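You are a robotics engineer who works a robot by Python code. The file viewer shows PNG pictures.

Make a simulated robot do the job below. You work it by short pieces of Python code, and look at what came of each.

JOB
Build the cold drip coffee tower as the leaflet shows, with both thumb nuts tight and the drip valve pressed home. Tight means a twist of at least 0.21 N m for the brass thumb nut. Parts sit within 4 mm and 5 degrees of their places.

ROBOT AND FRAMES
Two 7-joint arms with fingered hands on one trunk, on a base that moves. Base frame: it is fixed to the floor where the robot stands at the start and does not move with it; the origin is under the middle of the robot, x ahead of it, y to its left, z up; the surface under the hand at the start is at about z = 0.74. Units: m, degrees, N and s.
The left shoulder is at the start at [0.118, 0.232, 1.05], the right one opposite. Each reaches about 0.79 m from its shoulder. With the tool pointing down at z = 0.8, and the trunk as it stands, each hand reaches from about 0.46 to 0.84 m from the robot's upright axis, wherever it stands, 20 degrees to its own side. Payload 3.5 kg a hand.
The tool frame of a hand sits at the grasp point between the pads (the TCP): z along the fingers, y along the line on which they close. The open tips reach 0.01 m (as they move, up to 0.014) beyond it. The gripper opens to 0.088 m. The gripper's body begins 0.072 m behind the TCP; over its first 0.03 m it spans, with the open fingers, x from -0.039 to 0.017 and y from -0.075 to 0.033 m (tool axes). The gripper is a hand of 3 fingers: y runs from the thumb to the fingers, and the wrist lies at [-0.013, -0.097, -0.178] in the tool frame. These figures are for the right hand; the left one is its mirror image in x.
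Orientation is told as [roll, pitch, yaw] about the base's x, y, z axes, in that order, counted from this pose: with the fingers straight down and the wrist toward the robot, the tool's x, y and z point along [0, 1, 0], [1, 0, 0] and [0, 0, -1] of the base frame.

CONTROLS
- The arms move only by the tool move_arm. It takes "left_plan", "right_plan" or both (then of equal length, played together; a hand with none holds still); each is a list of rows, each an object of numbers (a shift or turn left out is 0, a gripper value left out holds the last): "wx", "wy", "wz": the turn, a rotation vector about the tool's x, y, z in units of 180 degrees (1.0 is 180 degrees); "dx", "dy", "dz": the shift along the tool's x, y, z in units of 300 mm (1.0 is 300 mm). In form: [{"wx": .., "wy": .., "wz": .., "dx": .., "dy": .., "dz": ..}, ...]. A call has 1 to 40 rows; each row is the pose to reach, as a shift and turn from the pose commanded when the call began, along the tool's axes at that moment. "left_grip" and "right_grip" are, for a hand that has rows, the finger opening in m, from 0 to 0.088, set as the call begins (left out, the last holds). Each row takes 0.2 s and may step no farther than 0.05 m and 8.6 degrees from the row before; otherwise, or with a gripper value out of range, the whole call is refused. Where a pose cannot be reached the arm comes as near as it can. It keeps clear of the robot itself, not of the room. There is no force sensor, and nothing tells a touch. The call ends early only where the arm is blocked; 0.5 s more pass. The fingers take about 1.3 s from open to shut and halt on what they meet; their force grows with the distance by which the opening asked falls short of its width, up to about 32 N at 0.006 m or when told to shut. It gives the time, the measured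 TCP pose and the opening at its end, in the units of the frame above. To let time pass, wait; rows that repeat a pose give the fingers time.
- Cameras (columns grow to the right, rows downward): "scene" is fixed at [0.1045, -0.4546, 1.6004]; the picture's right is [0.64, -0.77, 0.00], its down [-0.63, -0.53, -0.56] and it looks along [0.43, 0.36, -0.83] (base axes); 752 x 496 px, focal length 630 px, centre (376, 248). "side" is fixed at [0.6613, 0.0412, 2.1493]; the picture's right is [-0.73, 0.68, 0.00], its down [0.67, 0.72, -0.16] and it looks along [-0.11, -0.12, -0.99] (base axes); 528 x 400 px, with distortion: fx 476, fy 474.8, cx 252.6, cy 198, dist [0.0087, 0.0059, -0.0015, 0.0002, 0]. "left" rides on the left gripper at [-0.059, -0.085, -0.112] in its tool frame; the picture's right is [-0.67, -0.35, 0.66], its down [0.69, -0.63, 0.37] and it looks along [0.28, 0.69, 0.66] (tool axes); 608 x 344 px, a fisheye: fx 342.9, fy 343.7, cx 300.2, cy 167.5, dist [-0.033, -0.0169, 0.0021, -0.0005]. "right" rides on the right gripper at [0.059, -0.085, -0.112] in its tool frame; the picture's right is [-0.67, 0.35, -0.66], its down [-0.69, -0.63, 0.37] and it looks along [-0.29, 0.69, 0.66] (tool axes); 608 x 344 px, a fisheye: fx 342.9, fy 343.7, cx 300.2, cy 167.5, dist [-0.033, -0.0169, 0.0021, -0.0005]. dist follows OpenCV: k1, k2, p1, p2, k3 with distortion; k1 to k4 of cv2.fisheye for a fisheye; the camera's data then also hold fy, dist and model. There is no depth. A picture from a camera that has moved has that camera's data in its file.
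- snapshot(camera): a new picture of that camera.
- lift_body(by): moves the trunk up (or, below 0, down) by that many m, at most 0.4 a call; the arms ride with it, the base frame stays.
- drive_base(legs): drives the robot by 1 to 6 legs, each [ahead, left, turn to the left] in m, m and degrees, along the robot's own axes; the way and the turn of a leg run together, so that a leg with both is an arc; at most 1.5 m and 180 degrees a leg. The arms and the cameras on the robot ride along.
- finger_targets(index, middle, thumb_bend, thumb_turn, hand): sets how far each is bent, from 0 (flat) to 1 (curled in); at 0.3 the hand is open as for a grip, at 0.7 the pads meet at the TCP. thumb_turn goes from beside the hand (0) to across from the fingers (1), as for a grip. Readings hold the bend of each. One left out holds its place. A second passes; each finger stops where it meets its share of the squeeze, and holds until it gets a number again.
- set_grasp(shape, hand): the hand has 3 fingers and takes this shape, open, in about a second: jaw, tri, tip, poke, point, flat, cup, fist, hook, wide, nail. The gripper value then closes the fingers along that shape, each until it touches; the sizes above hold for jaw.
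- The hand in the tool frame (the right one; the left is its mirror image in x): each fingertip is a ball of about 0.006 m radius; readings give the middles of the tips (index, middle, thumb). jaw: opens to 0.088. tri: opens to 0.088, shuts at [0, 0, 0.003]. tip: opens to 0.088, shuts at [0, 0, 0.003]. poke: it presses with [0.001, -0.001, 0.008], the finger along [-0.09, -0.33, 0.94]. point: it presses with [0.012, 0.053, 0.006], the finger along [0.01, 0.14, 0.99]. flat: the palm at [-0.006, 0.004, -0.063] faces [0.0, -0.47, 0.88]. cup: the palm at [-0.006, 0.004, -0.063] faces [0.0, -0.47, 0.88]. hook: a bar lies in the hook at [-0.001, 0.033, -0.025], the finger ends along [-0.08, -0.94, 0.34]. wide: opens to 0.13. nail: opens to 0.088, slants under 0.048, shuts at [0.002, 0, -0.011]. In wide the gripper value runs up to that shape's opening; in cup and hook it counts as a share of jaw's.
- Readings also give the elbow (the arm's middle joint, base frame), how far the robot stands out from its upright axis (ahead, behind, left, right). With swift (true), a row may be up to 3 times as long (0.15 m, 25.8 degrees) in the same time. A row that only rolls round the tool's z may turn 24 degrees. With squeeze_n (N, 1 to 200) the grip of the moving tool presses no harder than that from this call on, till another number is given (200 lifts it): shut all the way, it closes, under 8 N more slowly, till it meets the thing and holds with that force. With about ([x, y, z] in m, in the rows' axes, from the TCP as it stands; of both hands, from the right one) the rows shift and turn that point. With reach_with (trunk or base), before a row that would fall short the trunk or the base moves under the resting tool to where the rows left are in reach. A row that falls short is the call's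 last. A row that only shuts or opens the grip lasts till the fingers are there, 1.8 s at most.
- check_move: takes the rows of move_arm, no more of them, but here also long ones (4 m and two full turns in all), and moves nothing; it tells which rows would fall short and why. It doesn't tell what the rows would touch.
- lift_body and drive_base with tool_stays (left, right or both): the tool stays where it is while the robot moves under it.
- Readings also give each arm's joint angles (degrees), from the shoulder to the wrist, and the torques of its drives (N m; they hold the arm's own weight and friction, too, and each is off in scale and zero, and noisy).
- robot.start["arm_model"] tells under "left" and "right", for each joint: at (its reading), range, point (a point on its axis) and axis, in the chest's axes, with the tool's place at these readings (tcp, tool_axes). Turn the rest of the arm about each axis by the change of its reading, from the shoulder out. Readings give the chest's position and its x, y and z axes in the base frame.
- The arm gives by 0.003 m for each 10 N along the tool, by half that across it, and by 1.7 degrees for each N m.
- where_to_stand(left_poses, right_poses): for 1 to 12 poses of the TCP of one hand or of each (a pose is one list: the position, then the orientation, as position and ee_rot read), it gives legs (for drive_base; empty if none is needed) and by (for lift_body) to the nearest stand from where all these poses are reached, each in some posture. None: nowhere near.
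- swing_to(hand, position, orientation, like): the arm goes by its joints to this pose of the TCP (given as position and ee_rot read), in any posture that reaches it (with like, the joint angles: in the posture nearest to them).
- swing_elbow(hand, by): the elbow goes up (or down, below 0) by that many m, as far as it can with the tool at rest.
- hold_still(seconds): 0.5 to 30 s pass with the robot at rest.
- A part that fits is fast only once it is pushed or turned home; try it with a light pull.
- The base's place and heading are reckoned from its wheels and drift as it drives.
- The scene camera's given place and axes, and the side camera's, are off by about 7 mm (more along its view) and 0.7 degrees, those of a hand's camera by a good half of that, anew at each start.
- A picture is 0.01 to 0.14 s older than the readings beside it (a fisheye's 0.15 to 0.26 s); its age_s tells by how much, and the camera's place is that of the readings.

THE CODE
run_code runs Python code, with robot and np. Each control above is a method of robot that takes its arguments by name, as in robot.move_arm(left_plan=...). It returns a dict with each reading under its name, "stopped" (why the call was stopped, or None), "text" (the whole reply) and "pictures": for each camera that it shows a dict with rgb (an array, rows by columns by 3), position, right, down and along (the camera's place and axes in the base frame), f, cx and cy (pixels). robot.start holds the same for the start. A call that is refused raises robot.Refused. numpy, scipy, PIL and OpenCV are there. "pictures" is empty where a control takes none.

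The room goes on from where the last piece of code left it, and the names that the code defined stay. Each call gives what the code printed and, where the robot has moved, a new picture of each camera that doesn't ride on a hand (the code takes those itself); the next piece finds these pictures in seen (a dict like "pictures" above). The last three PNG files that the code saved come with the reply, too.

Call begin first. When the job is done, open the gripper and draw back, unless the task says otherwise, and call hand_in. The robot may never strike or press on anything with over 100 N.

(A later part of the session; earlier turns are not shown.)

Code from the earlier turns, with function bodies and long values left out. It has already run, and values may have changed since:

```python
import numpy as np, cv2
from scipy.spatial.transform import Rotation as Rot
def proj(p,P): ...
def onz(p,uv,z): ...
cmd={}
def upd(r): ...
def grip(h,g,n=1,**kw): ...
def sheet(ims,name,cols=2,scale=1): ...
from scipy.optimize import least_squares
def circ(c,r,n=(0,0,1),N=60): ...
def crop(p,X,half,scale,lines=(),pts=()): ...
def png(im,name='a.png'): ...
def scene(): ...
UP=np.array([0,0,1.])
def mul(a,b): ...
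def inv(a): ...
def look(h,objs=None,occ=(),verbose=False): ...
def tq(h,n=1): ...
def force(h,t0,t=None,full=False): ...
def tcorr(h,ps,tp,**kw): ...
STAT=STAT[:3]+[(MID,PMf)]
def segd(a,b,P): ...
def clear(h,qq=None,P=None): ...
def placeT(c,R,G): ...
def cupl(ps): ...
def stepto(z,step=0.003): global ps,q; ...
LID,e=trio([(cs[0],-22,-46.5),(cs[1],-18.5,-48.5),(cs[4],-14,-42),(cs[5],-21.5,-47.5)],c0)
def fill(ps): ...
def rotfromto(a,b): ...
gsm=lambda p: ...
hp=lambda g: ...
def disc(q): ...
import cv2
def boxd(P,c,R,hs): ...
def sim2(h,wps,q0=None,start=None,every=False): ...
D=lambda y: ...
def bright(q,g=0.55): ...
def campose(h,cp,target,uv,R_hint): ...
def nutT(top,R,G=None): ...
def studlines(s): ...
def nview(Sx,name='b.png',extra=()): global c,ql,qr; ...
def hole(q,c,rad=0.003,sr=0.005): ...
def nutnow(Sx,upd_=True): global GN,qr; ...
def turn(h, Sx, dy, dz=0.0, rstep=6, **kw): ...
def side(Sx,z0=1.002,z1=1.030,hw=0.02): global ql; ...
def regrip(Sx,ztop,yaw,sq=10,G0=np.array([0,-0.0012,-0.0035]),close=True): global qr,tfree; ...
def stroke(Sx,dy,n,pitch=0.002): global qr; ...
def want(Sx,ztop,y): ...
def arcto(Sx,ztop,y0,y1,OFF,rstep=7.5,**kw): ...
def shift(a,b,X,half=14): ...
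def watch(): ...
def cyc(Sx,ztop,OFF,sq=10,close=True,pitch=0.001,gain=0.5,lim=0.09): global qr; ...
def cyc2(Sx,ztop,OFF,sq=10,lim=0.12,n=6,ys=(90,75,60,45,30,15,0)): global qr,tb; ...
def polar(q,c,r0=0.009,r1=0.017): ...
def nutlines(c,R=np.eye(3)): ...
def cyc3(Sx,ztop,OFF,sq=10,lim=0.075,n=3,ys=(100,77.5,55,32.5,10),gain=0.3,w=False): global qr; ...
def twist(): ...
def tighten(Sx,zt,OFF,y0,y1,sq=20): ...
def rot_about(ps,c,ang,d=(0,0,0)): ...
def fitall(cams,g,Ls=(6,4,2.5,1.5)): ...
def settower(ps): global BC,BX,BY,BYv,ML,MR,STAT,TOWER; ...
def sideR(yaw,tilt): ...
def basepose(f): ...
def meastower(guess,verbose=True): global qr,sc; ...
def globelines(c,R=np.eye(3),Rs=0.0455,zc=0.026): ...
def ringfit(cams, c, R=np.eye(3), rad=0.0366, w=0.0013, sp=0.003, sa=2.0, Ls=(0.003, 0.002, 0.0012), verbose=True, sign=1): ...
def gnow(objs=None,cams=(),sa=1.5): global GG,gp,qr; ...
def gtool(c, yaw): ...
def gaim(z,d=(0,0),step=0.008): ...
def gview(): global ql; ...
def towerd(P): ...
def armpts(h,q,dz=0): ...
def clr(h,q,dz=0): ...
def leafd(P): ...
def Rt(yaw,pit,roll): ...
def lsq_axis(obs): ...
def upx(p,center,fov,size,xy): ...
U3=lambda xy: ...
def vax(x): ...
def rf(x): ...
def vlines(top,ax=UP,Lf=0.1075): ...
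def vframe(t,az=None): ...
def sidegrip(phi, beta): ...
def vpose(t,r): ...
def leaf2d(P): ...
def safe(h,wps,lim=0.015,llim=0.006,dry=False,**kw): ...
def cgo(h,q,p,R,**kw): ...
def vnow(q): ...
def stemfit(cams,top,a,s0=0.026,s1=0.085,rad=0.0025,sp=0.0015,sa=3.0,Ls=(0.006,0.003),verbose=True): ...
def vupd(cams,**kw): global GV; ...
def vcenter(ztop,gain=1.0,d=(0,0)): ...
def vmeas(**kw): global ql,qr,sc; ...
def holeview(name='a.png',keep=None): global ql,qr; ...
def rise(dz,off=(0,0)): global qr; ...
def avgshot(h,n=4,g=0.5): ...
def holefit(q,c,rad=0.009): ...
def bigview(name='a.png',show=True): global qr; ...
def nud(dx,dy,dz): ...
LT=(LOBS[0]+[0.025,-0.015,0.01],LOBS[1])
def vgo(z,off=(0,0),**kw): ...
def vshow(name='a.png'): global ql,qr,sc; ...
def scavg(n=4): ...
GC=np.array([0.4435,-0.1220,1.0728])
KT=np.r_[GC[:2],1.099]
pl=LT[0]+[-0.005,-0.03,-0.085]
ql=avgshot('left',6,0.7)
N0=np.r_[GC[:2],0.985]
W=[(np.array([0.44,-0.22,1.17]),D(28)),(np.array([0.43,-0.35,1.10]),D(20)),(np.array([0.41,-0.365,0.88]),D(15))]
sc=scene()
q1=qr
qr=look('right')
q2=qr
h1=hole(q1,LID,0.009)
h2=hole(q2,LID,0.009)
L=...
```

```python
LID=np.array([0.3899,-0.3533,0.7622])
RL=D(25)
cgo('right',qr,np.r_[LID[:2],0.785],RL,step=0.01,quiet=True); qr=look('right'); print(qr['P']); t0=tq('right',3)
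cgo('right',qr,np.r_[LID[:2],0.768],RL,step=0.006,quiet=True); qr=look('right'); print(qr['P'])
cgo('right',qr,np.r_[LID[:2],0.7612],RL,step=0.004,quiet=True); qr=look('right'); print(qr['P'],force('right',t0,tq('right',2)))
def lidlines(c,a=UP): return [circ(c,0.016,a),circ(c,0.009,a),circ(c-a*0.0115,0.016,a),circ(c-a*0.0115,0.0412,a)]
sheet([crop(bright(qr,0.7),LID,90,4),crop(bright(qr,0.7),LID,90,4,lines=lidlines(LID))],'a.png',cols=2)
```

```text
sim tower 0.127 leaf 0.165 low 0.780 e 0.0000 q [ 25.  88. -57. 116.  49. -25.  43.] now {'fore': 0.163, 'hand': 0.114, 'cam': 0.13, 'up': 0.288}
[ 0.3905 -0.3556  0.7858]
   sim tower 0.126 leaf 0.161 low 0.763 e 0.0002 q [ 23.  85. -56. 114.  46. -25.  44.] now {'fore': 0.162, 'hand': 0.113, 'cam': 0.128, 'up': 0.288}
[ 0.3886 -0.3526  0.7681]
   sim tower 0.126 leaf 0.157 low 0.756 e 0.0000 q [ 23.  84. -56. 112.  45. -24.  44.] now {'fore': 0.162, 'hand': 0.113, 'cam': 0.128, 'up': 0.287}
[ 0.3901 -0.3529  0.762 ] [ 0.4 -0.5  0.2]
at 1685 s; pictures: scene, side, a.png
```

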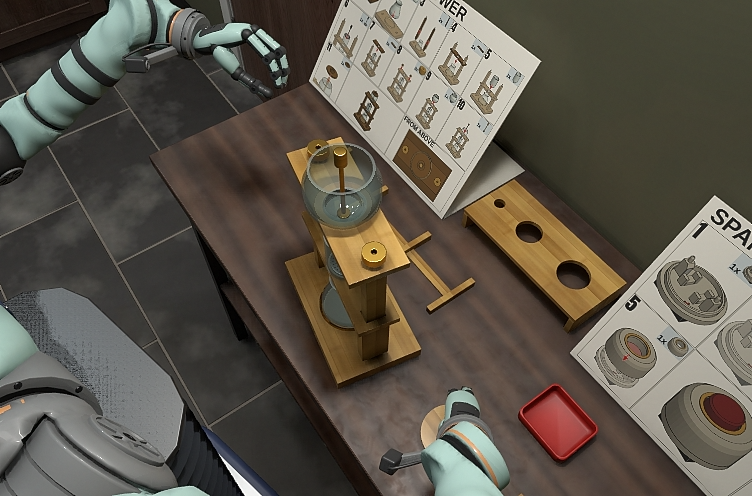

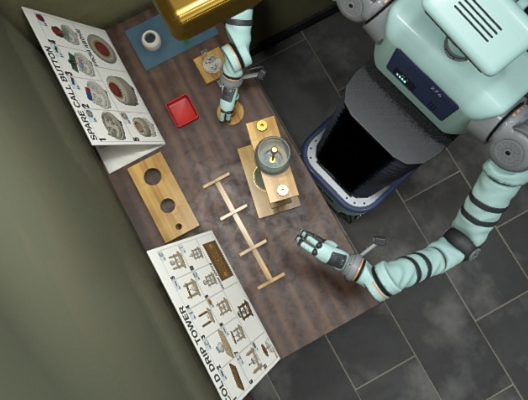

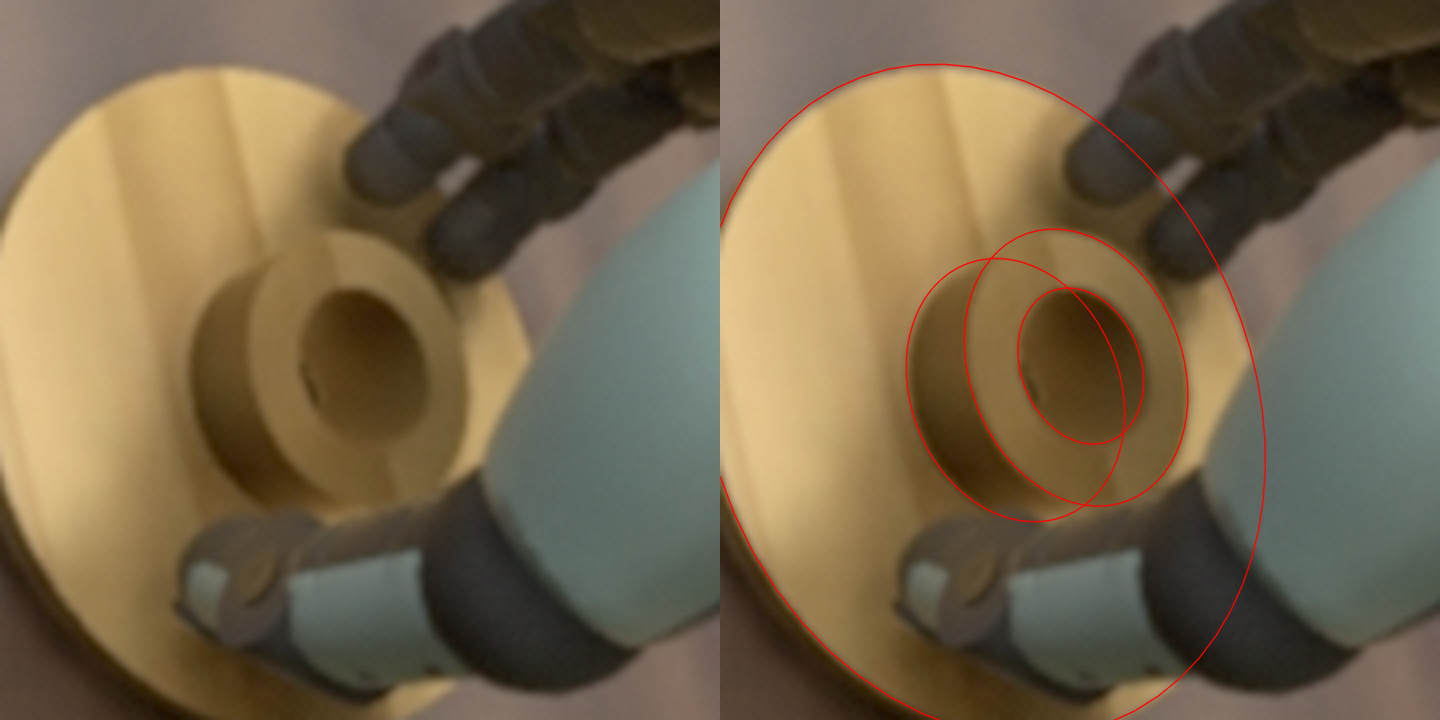

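```python
cgo('right',qr,np.r_[LID[:2],0.7604],RL,step=0.004,quiet=True); qr=look('right'); print(qr['P'],force('right',t0,tq('right',2)))
grip('right',0.0,squeeze_n=8)
upd(robot.hold_still(seconds=0.8))
qr=look('right'); print(qr['P'],(qr['tips']*1000).round(1),force('right',t0,tq('right',2)))
GL=mul(inv((LID,np.eye(3))),(qr['P'],qr['R']))
def lnow(q): return mul((q['P'],q['R']),inv(GL))
i0=[crop(bright(qr,0.7),LID,110,3,lines=lidlines(LID))]
safe('right',[(cmd['right'][0]+[0,0,0.03],None)],step=0.005)
qr=look('right'); c_,F=lnow(qr); print(c_,(qr['tips']*1000).round(1),force('right',t0,tq('right',2)))
sheet(i0+[crop(bright(qr,0.7),c_,110,3,lines=lidlines(c_,F[:,2]))],'a.png',cols=2)
```

```text
sim tower 0.126 leaf 0.157 low 0.754 e 0.0001 q [ 23.  84. -56. 112.  45. -24.  44.] now {'fore': 0.161, 'hand': 0.112, 'cam': 0.127, 'up': 0.288}
[ 0.3899 -0.3531  0.7613] [ 1.2 -0.7  1.9]
right t 1688.1 pos [ 0.3892 -0.3532  0.7614] rpy [-0.2, -0.2, 25.0] gap 0.0302 err mm [-2.1 -0.   2.3] deg [-0.   0.1  0.1]
   q [21.7, 84.8, -55.2, 113.7, 43.8, -24.4, 45.0] tq [5.64, 7.6, 3.59, 1.83, -0.03, 0.0, -0.08] bend [0.58, 0.57, 0.55, 1.0] elbow [0.1142, -0.5362, 1.1117]
[ 0.3902 -0.3527  0.7616] [[  7.8  17.4   3.4]
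 [ -6.6  20.3   3.2]
 [  0.  -19.8   2.3]] [ 0.2 -0.3  3.4]
right t 1692.0 pos [ 0.3906 -0.3533  0.7906] rpy [-0.1, -0.2, 25.0] gap 0.0249 err mm [-0.7 -0.1  1.5] deg [0.1 0.1 0.1]
   q [23.5, 89.6, -54.8, 117.8, 47.6, -25.1, 45.5] tq [5.93, 8.19, 4.41, 1.86, -0.11, 0.2, -0.06] bend [0.6, 0.58, 0.59, 1.0] elbow [0.1136, -0.5383, 1.141]
   sim tower 0.126 leaf 0.162 low 0.769 e 0.0000 q [ 25.  89. -56. 116.  49. -25.  44.] now {'fore': 0.162, 'hand': 0.112, 'cam': 0.127, 'up': 0.289}
[ 0.3906 -0.3538  0.7916] [[  7.8  17.4   3.4]
 [ -6.9  18.4   3.3]
 [ -0.2 -20.3   3.4]] [ 0.1 -0.4  0.3]
at 1694 s; pictures: scene, side, a.png
```

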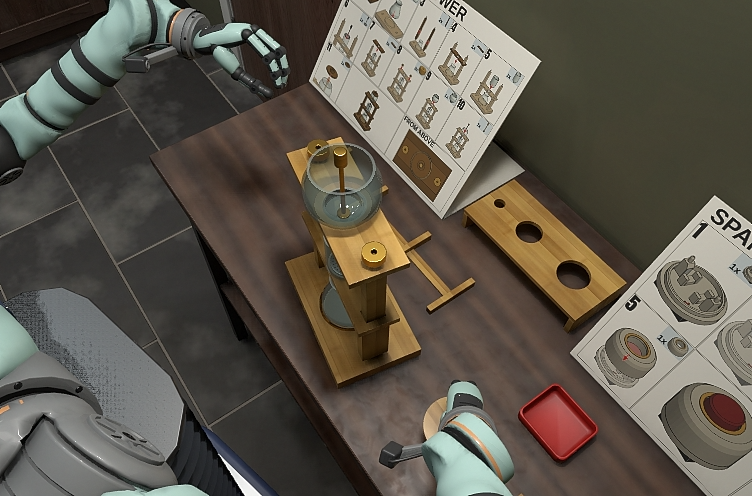

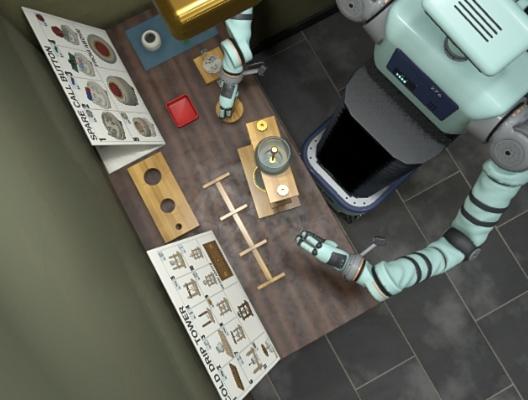

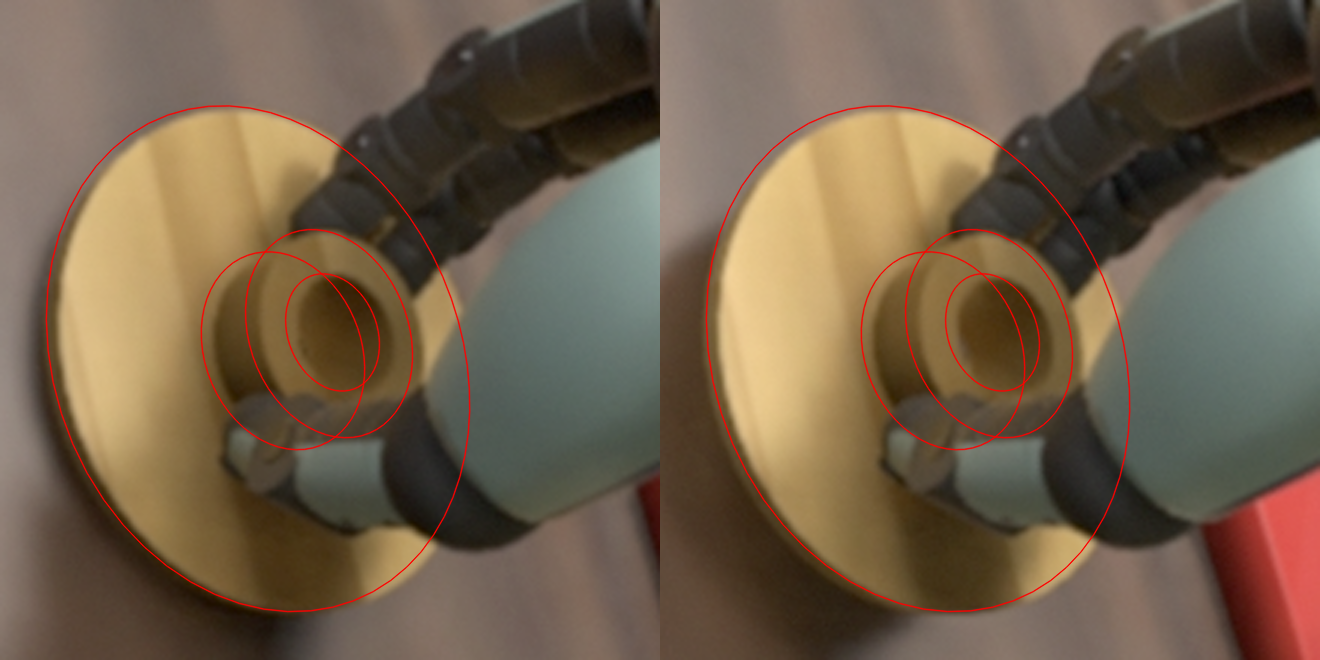

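```python
c2=onz(qr,proj(qr,c_)+np.array([4.3,1.0]),c_[2]); print((c2-c_)*1000)
GL=mul(inv((c2,F)),(qr['P'],qr['R']))
W=[(np.array([0.41,-0.36,0.95]),D(25)),(np.array([0.43,-0.34,1.12]),D(28)),(np.array([0.44,-0.24,1.155]),D(32)),(np.r_[GC[:2],1.15],D(35))]
safe('right',W,dry=True)
safe('right',W,step=0.02)
def lshow(name='a.png'):
    global qr,ql,sc
    qr=look('right',STAT); ql=look('left',STAT); sc=scene()
    c_,F=lnow(qr); a=F[:,2]
    print('hub top',c_.round(4),'rel',((c_-GC)*1000).round(1),'tilt',np.degrees(a[:2]).round(1),'tips',(qr['tips']*1000).round(1).tolist())
    L=lidlines(c_,a); L2=[circ(c_-a*0.0115,0.0412,a),circ(c_-a*0.0155,0.0412,a),circ(c_-a*0.0227,0.034,a),circ(GC,0.0375),circ(KT,0.007)]
    sheet([crop(bright(qr,0.7),c_,110,3,lines=L+[circ(KT,0.007)]),crop(bright(ql,0.7),(c_+GC)/2,82,4),crop(bright(ql,0.7),(c_+GC)/2,82,4,lines=L2)],name,cols=3)
lshow()
```

```text
[ 2.0323 -1.4598  0.    ]
   sim tower 0.125 leaf 0.169 low 0.799 e 0.0000 q [ 90.  69. -48. 120. 116. -94.  67.]
right t 1700.2 pos [ 0.4419 -0.1234  1.1507] rpy [0.1, 0.1, 35.3] gap 0.0239 err mm [-1.6 -1.4  0.7] deg [0.  0.1 0.3]
   q [91.9, 70.7, -48.9, 120.9, 117.3, -92.8, 67.5] tq [11.99, 2.97, 4.85, -0.35, -0.25, 0.04, -0.01] bend [0.6, 0.58, 0.59, 1.0] elbow [0.2777, -0.4444, 1.2411]
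   sim tower 0.125 leaf 0.169 low 0.799 e 0.0000 q [ 90.  69. -48. 120. 116. -94.  67.] now {'fore': 0.19, 'hand': 0.104, 'cam': 0.151, 'up': 0.252}
hub top [ 0.4442 -0.1238  1.1521] rel [ 0.7 -1.8 79.3] tilt [0.2 0.1] tips [[7.1, 16.8, 3.7], [-6.9, 18.4, 3.3], [-0.2, -20.3, 3.4]]
at 1701 s; pictures: scene, side, a.png
```

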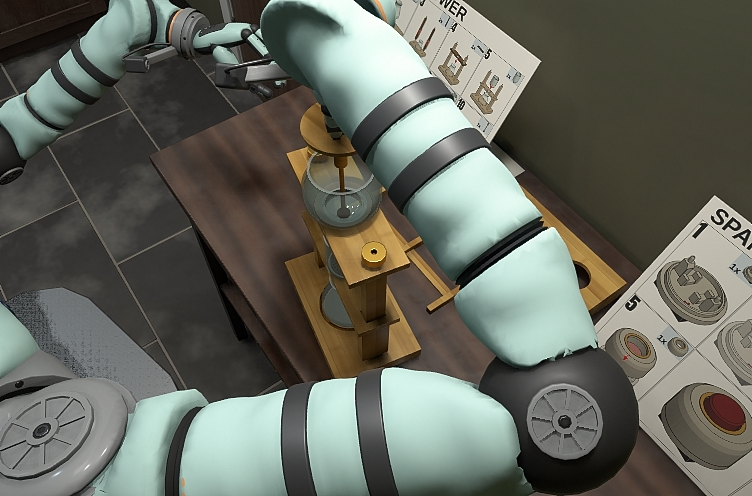

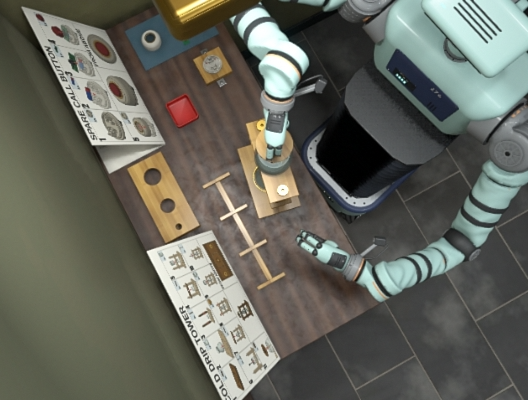

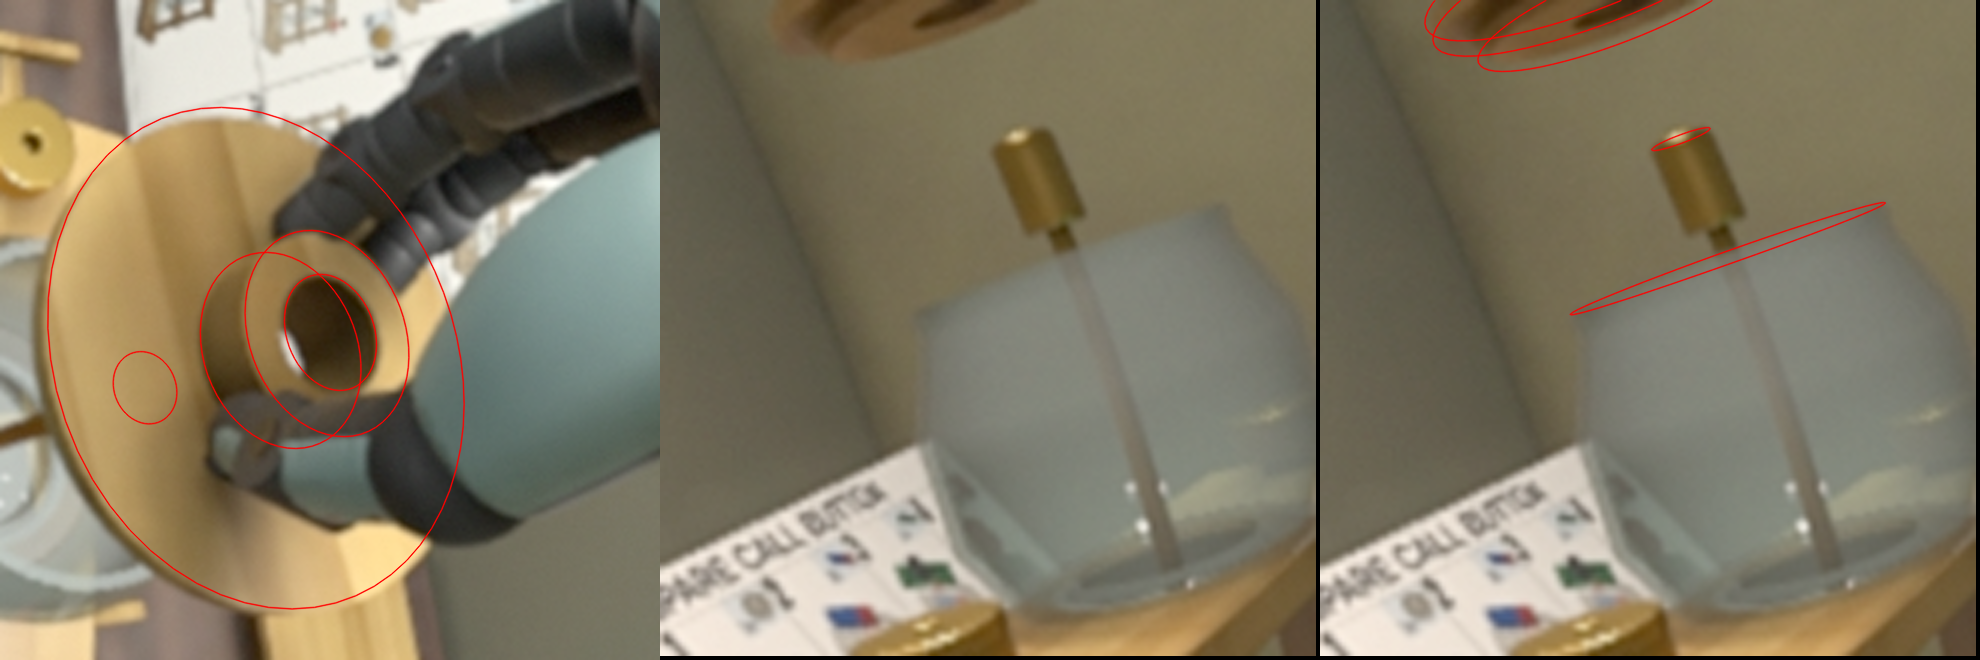

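```python
LT2=(LT[0]+[0.0,-0.01,0.045],LT[1])
safe('left',[LT2],quiet=True)
cgo('right',qr,qr['P']+[0,0,-0.012],qr['R'],quiet=True,step=0.006)
lshow()
c_,F=lnow(qr)
sheet([crop(bright(ql,0.6),c_-UP*0.015,62,8),crop(bright(sc,0.7),c_-UP*0.015,55,8,lines=[circ(c_-UP*0.0115,0.0412)])],'b.png',cols=2)
```

```text
sim tower 0.172 leaf 0.284 low 1.012 e 0.0001 q [ 41.  30.  -9. 103. 108. -63.   4.] now {'fore': 0.236, 'hand': 0.154, 'cam': 0.183, 'up': 0.368}
   sim tower 0.134 leaf 0.350 low 1.133 e 0.0000 q [ 90.  70. -49. 121. 114. -91.  67.] now {'fore': 0.179, 'hand': 0.093, 'cam': 0.14, 'up': 0.25}
hub top [ 0.4448 -0.1231  1.1405] rel [ 1.3 -1.1 67.7] tilt [0.3 0.1] tips [[7.1, 16.8, 3.7], [-6.9, 18.4, 3.3], [-0.2, -20.3, 3.4]]
at 1704 s; pictures: scene, side, a.png, b.png
```

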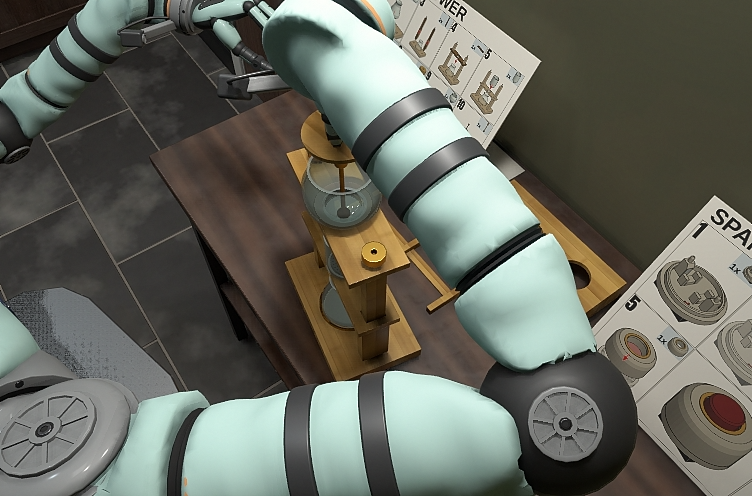

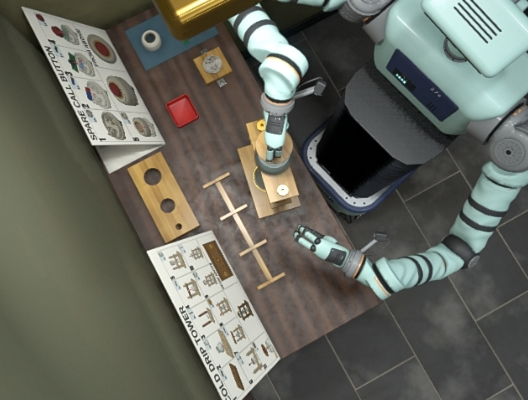

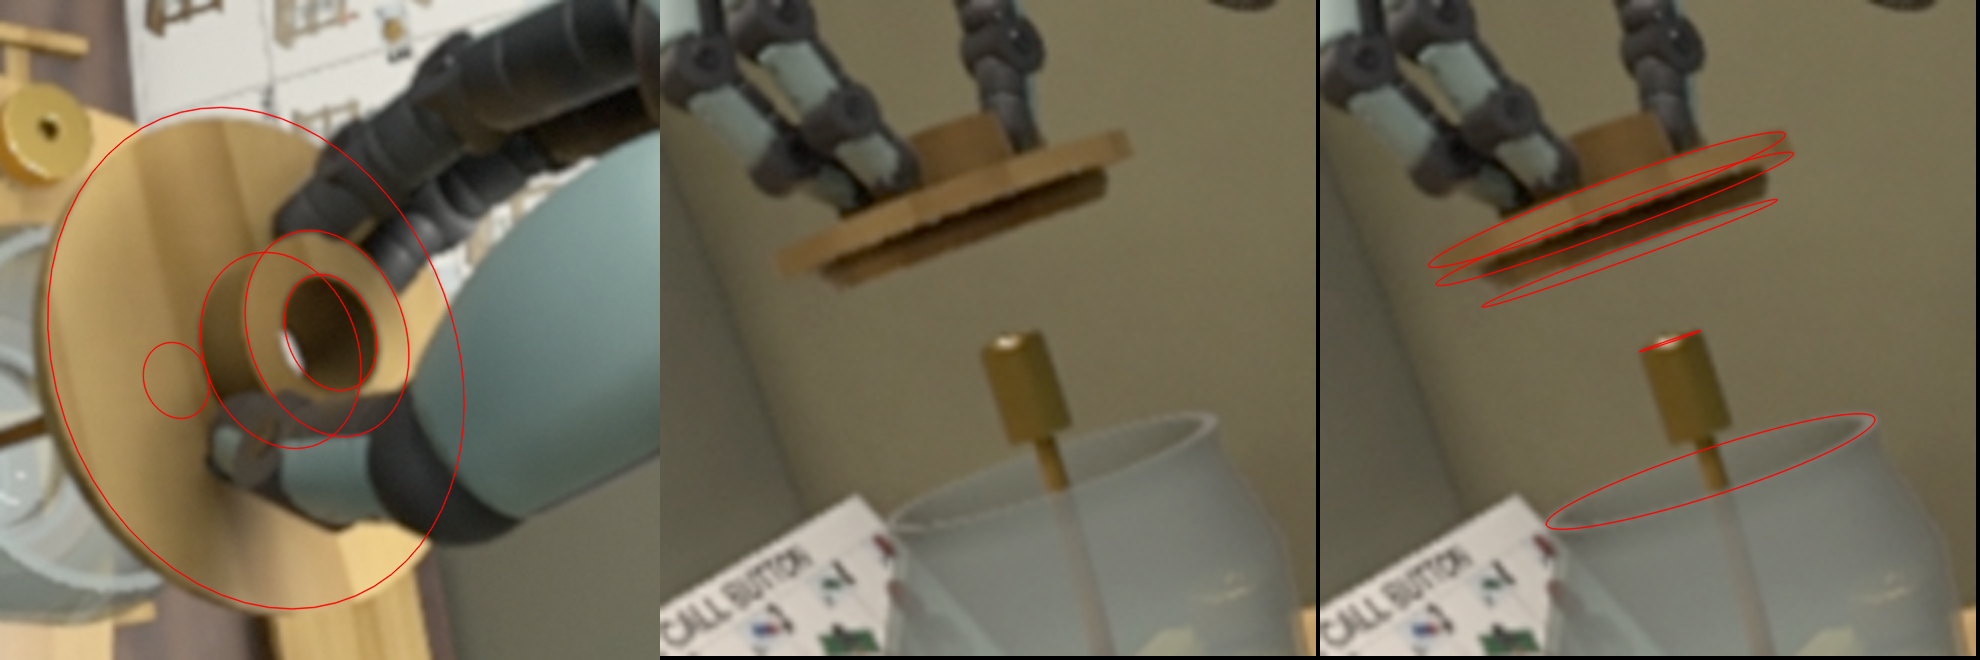

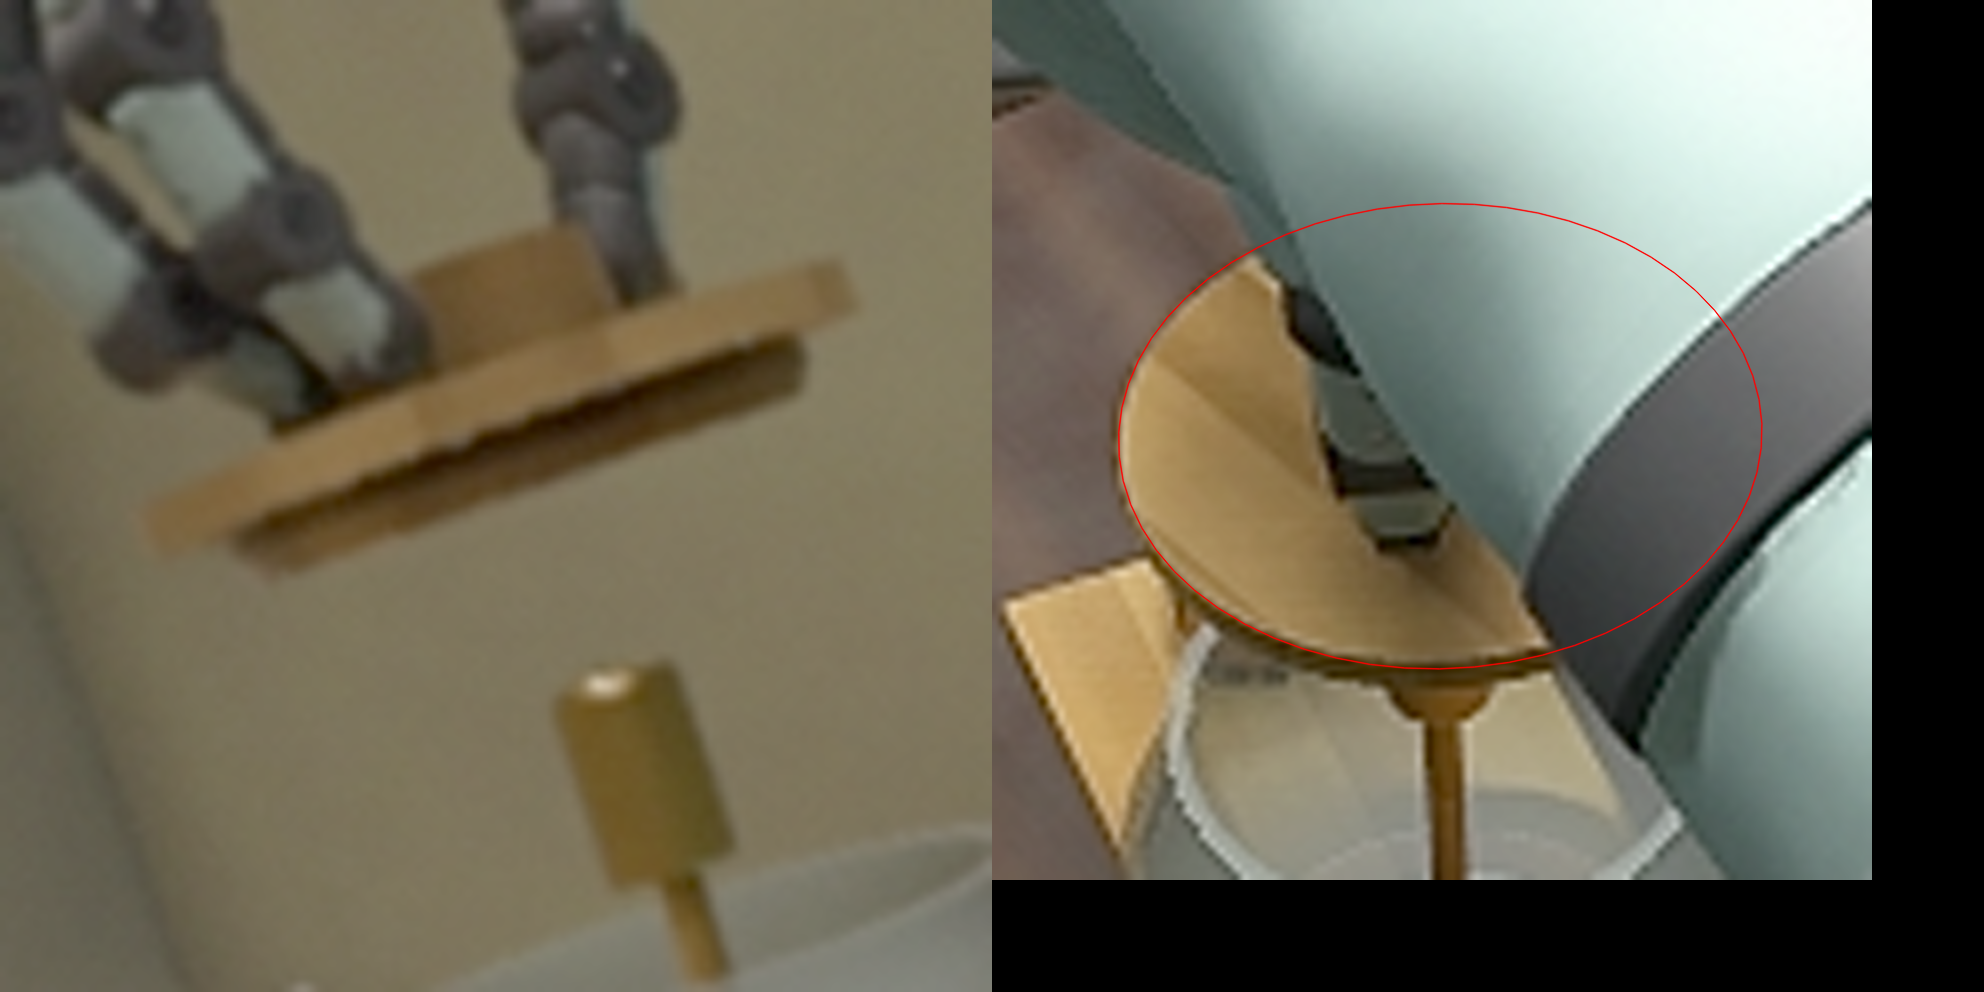

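```python
def lidfit(c,F,verbose=True):
    x=np.zeros(6); sig=np.r_[0.002,0.002,0.002,np.radians([3,3]),0.0005]
    def pose(x): return c+x[:3],Rot.from_rotvec([x[3],x[4],0]).as_matrix()@F
    def pts(x,r,z,an,dr=0):
        cc,FF=pose(x); r=r+(x[5] if r>0.03 else 0)
        return cc+(np.c_[np.cos(an)*r,np.sin(an)*r,z+0*an])@FF.T
    def az(q): d=F.T@(q['position']-c); return np.arctan2(d[1],d[0])
    sp=[(qr,0.0412,-0.0115,az(qr)+np.radians(np.r_[np.arange(-60,110,5)]),0),(qr,0.009,0,az(qr)+np.radians(np.arange(0,360,12)),0),
        (sc,0.0412,-0.0115,az(sc)+np.radians(np.arange(-120,15,6)),0),
        (ql,0.0412,-0.0115,az(ql)+np.radians(np.r_[np.arange(-80,-45,5),np.arange(35,80,5)]),0),(ql,0.0412,-0.0165,az(ql)+np.radians(np.arange(-45,45,5)),0)]
    for L in (5,3,2):
        M=[]
        for q,r,z,an,_ in sp:
            uv=proj(q,pts(x,r,z,an)); t=proj(q,pts(x,r,z,an+0.01))-uv; t/=np.linalg.norm(t,axis=1)[:,None]; n=np.c_[-t[:,1],t[:,0]]
            o=np.arange(-L-1,L+1.01,0.25); U=(uv[:,None]+n[:,None]*o[None,:,None]).astype(np.float32)
            im=np.sqrt(q['rgb'].astype(np.float32)); pr=cv2.remap(im,U[...,0],U[...,1],cv2.INTER_CUBIC)
            g=np.linalg.norm(pr[:,8:]-pr[:,:-8],axis=2); j=g.argmax(1); i=np.arange(len(an)); ok=(j>0)&(j<g.shape[1]-1)&(g[i,j]>0.7)
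            M.append((q,r,z,an[ok],U[i,j+4][ok],n[ok]))
        res=lambda x:np.concatenate([((proj(q,pts(x,r,z,an))-U)*n).sum(1) for q,r,z,an,U,n in M if len(an)])
        def f(x):
            r=res(x)/0.5; return np.r_[np.sign(r)*np.sqrt(np.log1p(r*r)),x/sig]
        x=least_squares(f,x,x_scale=sig).x
    cc,FF=pose(x)
    if verbose: print('lid n',[len(m[3]) for m in M],'med %.2f'%np.median(np.abs(res(x))),'d',(x[:3]*1000).round(1),'tilt',np.degrees(FF[:2,2]).round(1),'dr',round(x[5]*1000,1))
    return cc,FF
cc,FF=lidfit(c_,F); cc,FF=lidfit(cc,FF)
a=FF[:,2]; L=lidlines(cc,a); L2=[circ(cc-a*0.0115,0.0412,a),circ(cc-a*0.0165,0.0412,a),circ(cc-a*0.022,0.032,a),circ(cc,0.016,a)]
sheet([crop(bright(qr,0.7),cc,110,3,lines=L),crop(bright(ql,0.7),cc-a*0.015,55,6,lines=L2),crop(bright(sc,0.7),cc-a*0.015,55,6,lines=L)],'a.png',cols=3); print(cc,cc-a*0.022-KT)
```

```text
lid n [28, 27, 22, 15, 18] med 0.25 d [-1.5 -0.4  1.1] tilt [-0.4  2.4] dr -0.3
lid n [28, 27, 22, 15, 18] med 0.27 d [-0. -0.  0.] tilt [-0.4  2.5] dr -0.3
[ 0.4433 -0.1235  1.1416] [-0.0001 -0.0025  0.0207]
at 1704 s; pictures: a.png
```

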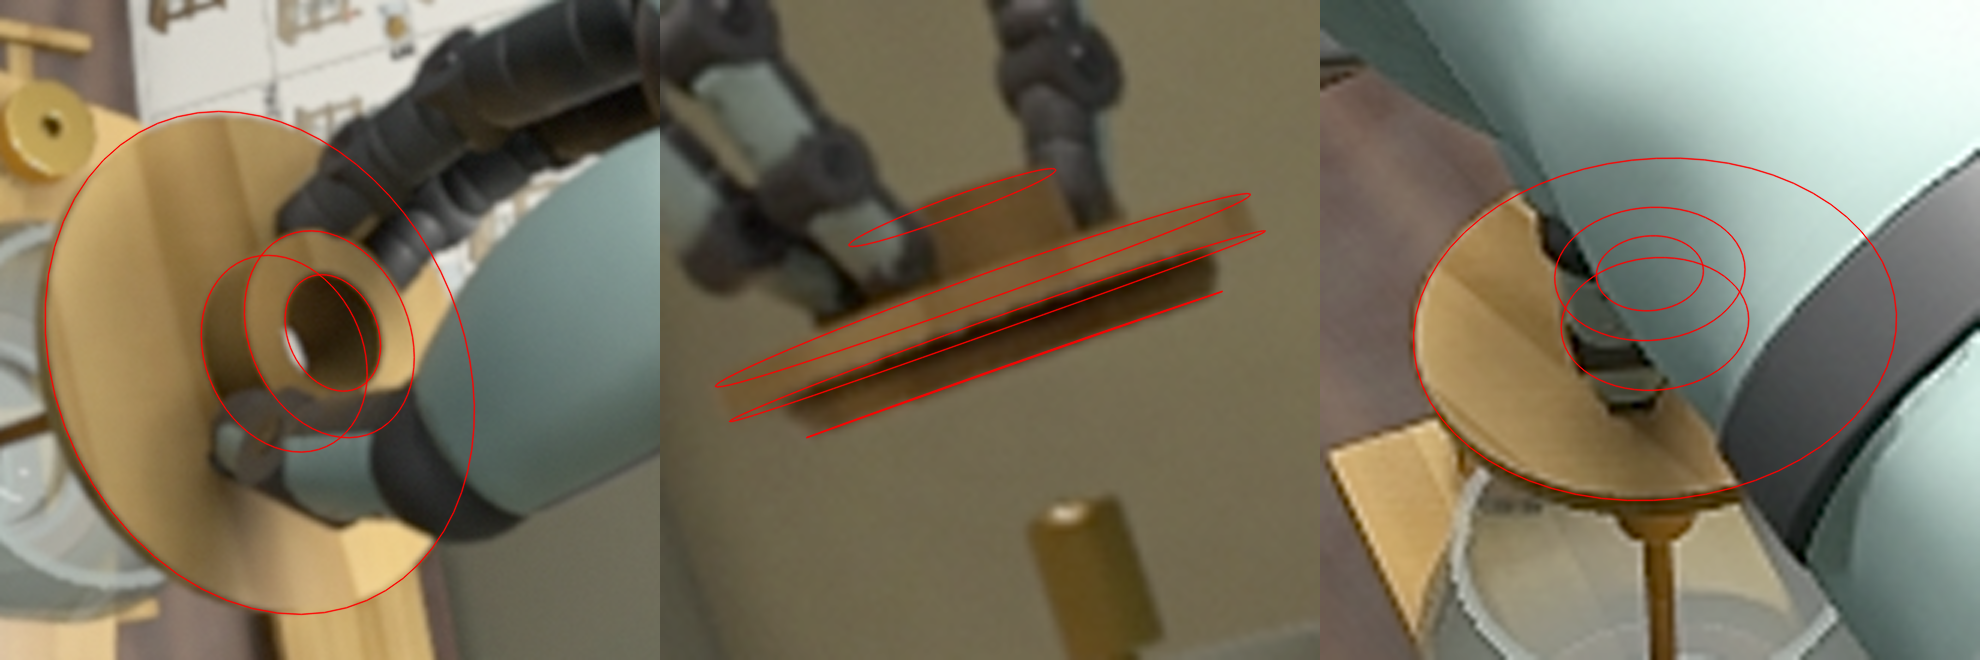

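```python
GL=mul(inv((cc,FF)),(qr['P'],qr['R']))
def lgo(z,off=(0,0),**kw):
    c_,F=lnow(qr); F2=rotfromto(F[:,2],UP)@F
    p,R=mul((np.array([GC[0]+off[0],GC[1]+off[1],z]),F2),GL)
    return cgo('right',qr,p,R,quiet=True,**kw)
def lmeas(name='a.png',updt=True):
    global qr,ql,sc,GL
    qr=look('right',STAT); ql=look('left',STAT); sc=scene()
    cc,FF=lidfit(*lnow(qr)); a=FF[:,2]
    if updt: GL=mul(inv((cc,FF)),(qr['P'],qr['R']))
    print('hub top',cc.round(4),'bottom rel knob',((cc-a*0.022-KT)*1000).round(1),'tips',(qr['tips']*1000).round(1).tolist())
    L=lidlines(cc,a)+[circ(KT,0.007)]; L2=[circ(cc-a*0.0115,0.0412,a),circ(cc-a*0.022,0.009,a),circ(cc-a*0.022,0.032,a),circ(KT,0.007),circ(GC,0.0365)]
    sheet([crop(bright(qr,0.7),cc,110,3,lines=L),crop(bright(ql,0.7),cc-a*0.025,55,6),crop(bright(ql,0.7),cc-a*0.025,55,6,lines=L2)],name,cols=3)
lgo(1.127,step=0.005); t0=tq('right',3); lmeas()
```

```text
sim tower 0.121 leaf 0.343 low 1.118 e 0.0000 q [ 86.  71. -48. 123. 111. -88.  66.] now {'fore': 0.163, 'hand': 0.076, 'cam': 0.125, 'up': 0.248}
lid n [30, 27, 18, 12, 18] med 0.28 d [ 1.4  0.  -1.4] tilt [-0.1  0. ] dr 0.5
hub top [ 0.4448 -0.1223  1.125 ] bottom rel knob [ 1.3 -0.3  4. ] tips [[7.1, 16.8, 3.7], [-6.9, 18.4, 3.3], [-0.2, -20.3, 3.4]]
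at 1707 s; pictures: scene, side, a.png
```

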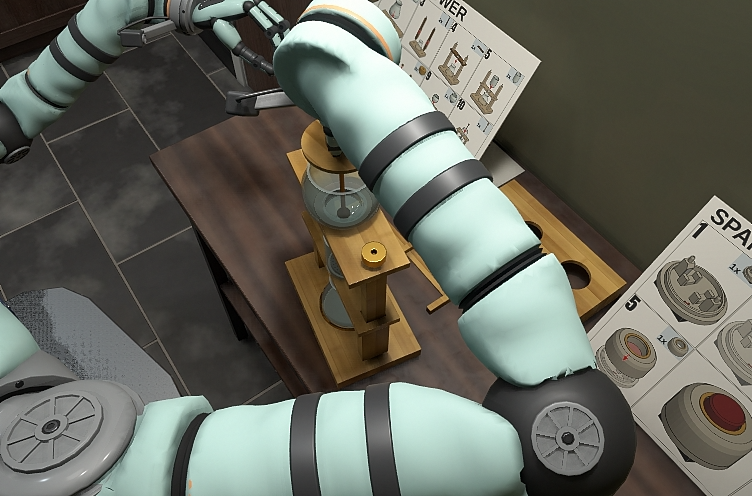

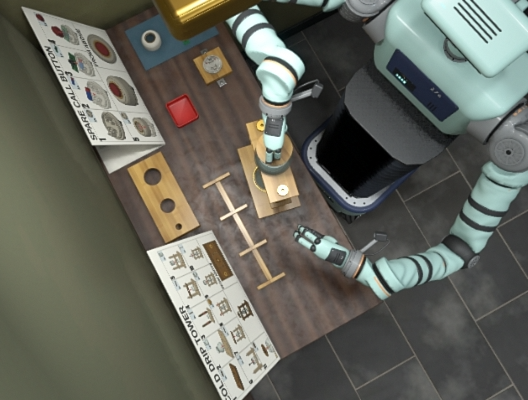

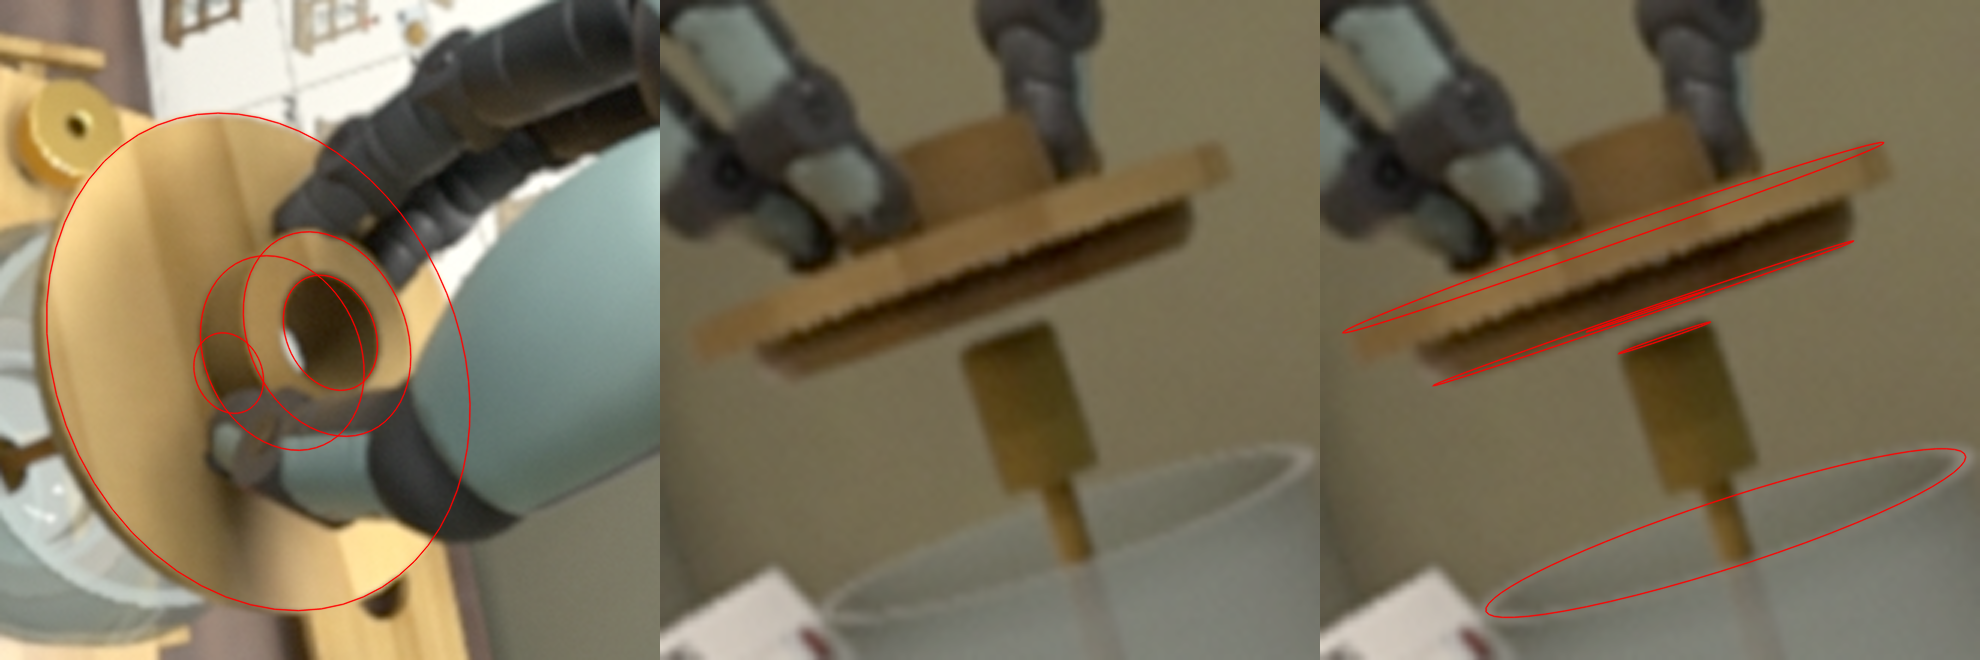

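```python
for z in [1.123,1.120,1.117,1.113,1.107,1.101,1.097]:
    lgo(z,off=(0.0003,0)); f=force('right',t0,tq('right',2)); qr=look('right',STAT); c_,F=lnow(qr)
    print(z,((c_-GC)*1000).round(1),f)
    if f[2]>2 or np.hypot(f[0],f[1])>2: break
lmeas(updt=False)
```

```text
sim tower 0.119 leaf 0.343 low 1.116 e 0.0001 q [ 86.  71. -48. 123. 111. -87.  67.] now {'fore': 0.161, 'hand': 0.074, 'cam': 0.124, 'up': 0.248}
1.123 [ 0.3  0.2 49.7] [-0.5 -0.5  0.1]
   sim tower 0.117 leaf 0.341 low 1.113 e 0.0001 q [ 85.  71. -48. 123. 111. -87.  67.] now {'fore': 0.159, 'hand': 0.072, 'cam': 0.122, 'up': 0.247}
1.12 [ 0.6 -0.7 47.8] [-0.1 -0.3 -0.1]
   sim tower 0.114 leaf 0.340 low 1.110 e 0.0001 q [ 85.  71. -49. 124. 110. -87.  67.] now {'fore': 0.155, 'hand': 0.067, 'cam': 0.118, 'up': 0.246}
1.117 [ 0.1  0.4 42.6] [ 0.1 -0.1  0.2]
   sim tower 0.111 leaf 0.339 low 1.107 e 0.0001 q [ 85.  71. -49. 124. 110. -87.  67.] now {'fore': 0.153, 'hand': 0.065, 'cam': 0.116, 'up': 0.247}
1.113 [-0.8 -1.1 41.3] [-0.2  0.1  0.3]
   sim tower 0.105 leaf 0.334 low 1.100 e 0.0000 q [ 84.  70. -49. 124. 108. -86.  67.] now {'fore': 0.145, 'hand': 0.057, 'cam': 0.109, 'up': 0.245}
1.107 [ 0.9  0.5 34.2] [ 0.  -0.2 -0. ]
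   sim tower 0.100 leaf 0.332 low 1.094 e 0.0002 q [ 83.  70. -49. 125. 107. -85.  67.] now {'fore': 0.141, 'hand': 0.053, 'cam': 0.105, 'up': 0.244}
1.101 [ 0.4  0.3 29.5] [0.2 0.  0.2]
   sim tower 0.095 leaf 0.329 low 1.089 e 0.0002 q [ 82.  70. -49. 125. 106. -85.  67.] now {'fore': 0.135, 'hand': 0.047, 'cam': 0.1, 'up': 0.244}
1.097 [ 0.7  0.3 23. ] [ 0.2  0.1 -0.1]
lid n [32, 30, 14, 16, 17] med 0.23 d [-0.6 -0.1  0.8] tilt [-0.  -0.4] dr 0.2
hub top [ 0.4437 -0.1218  1.0966] bottom rel knob [  0.2   0.4 -24.4] tips [[7.1, 16.8, 3.7], [-6.9, 18.4, 3.3], [-0.2, -20.3, 3.4]]
at 1724 s; pictures: scene, side, a.png
```

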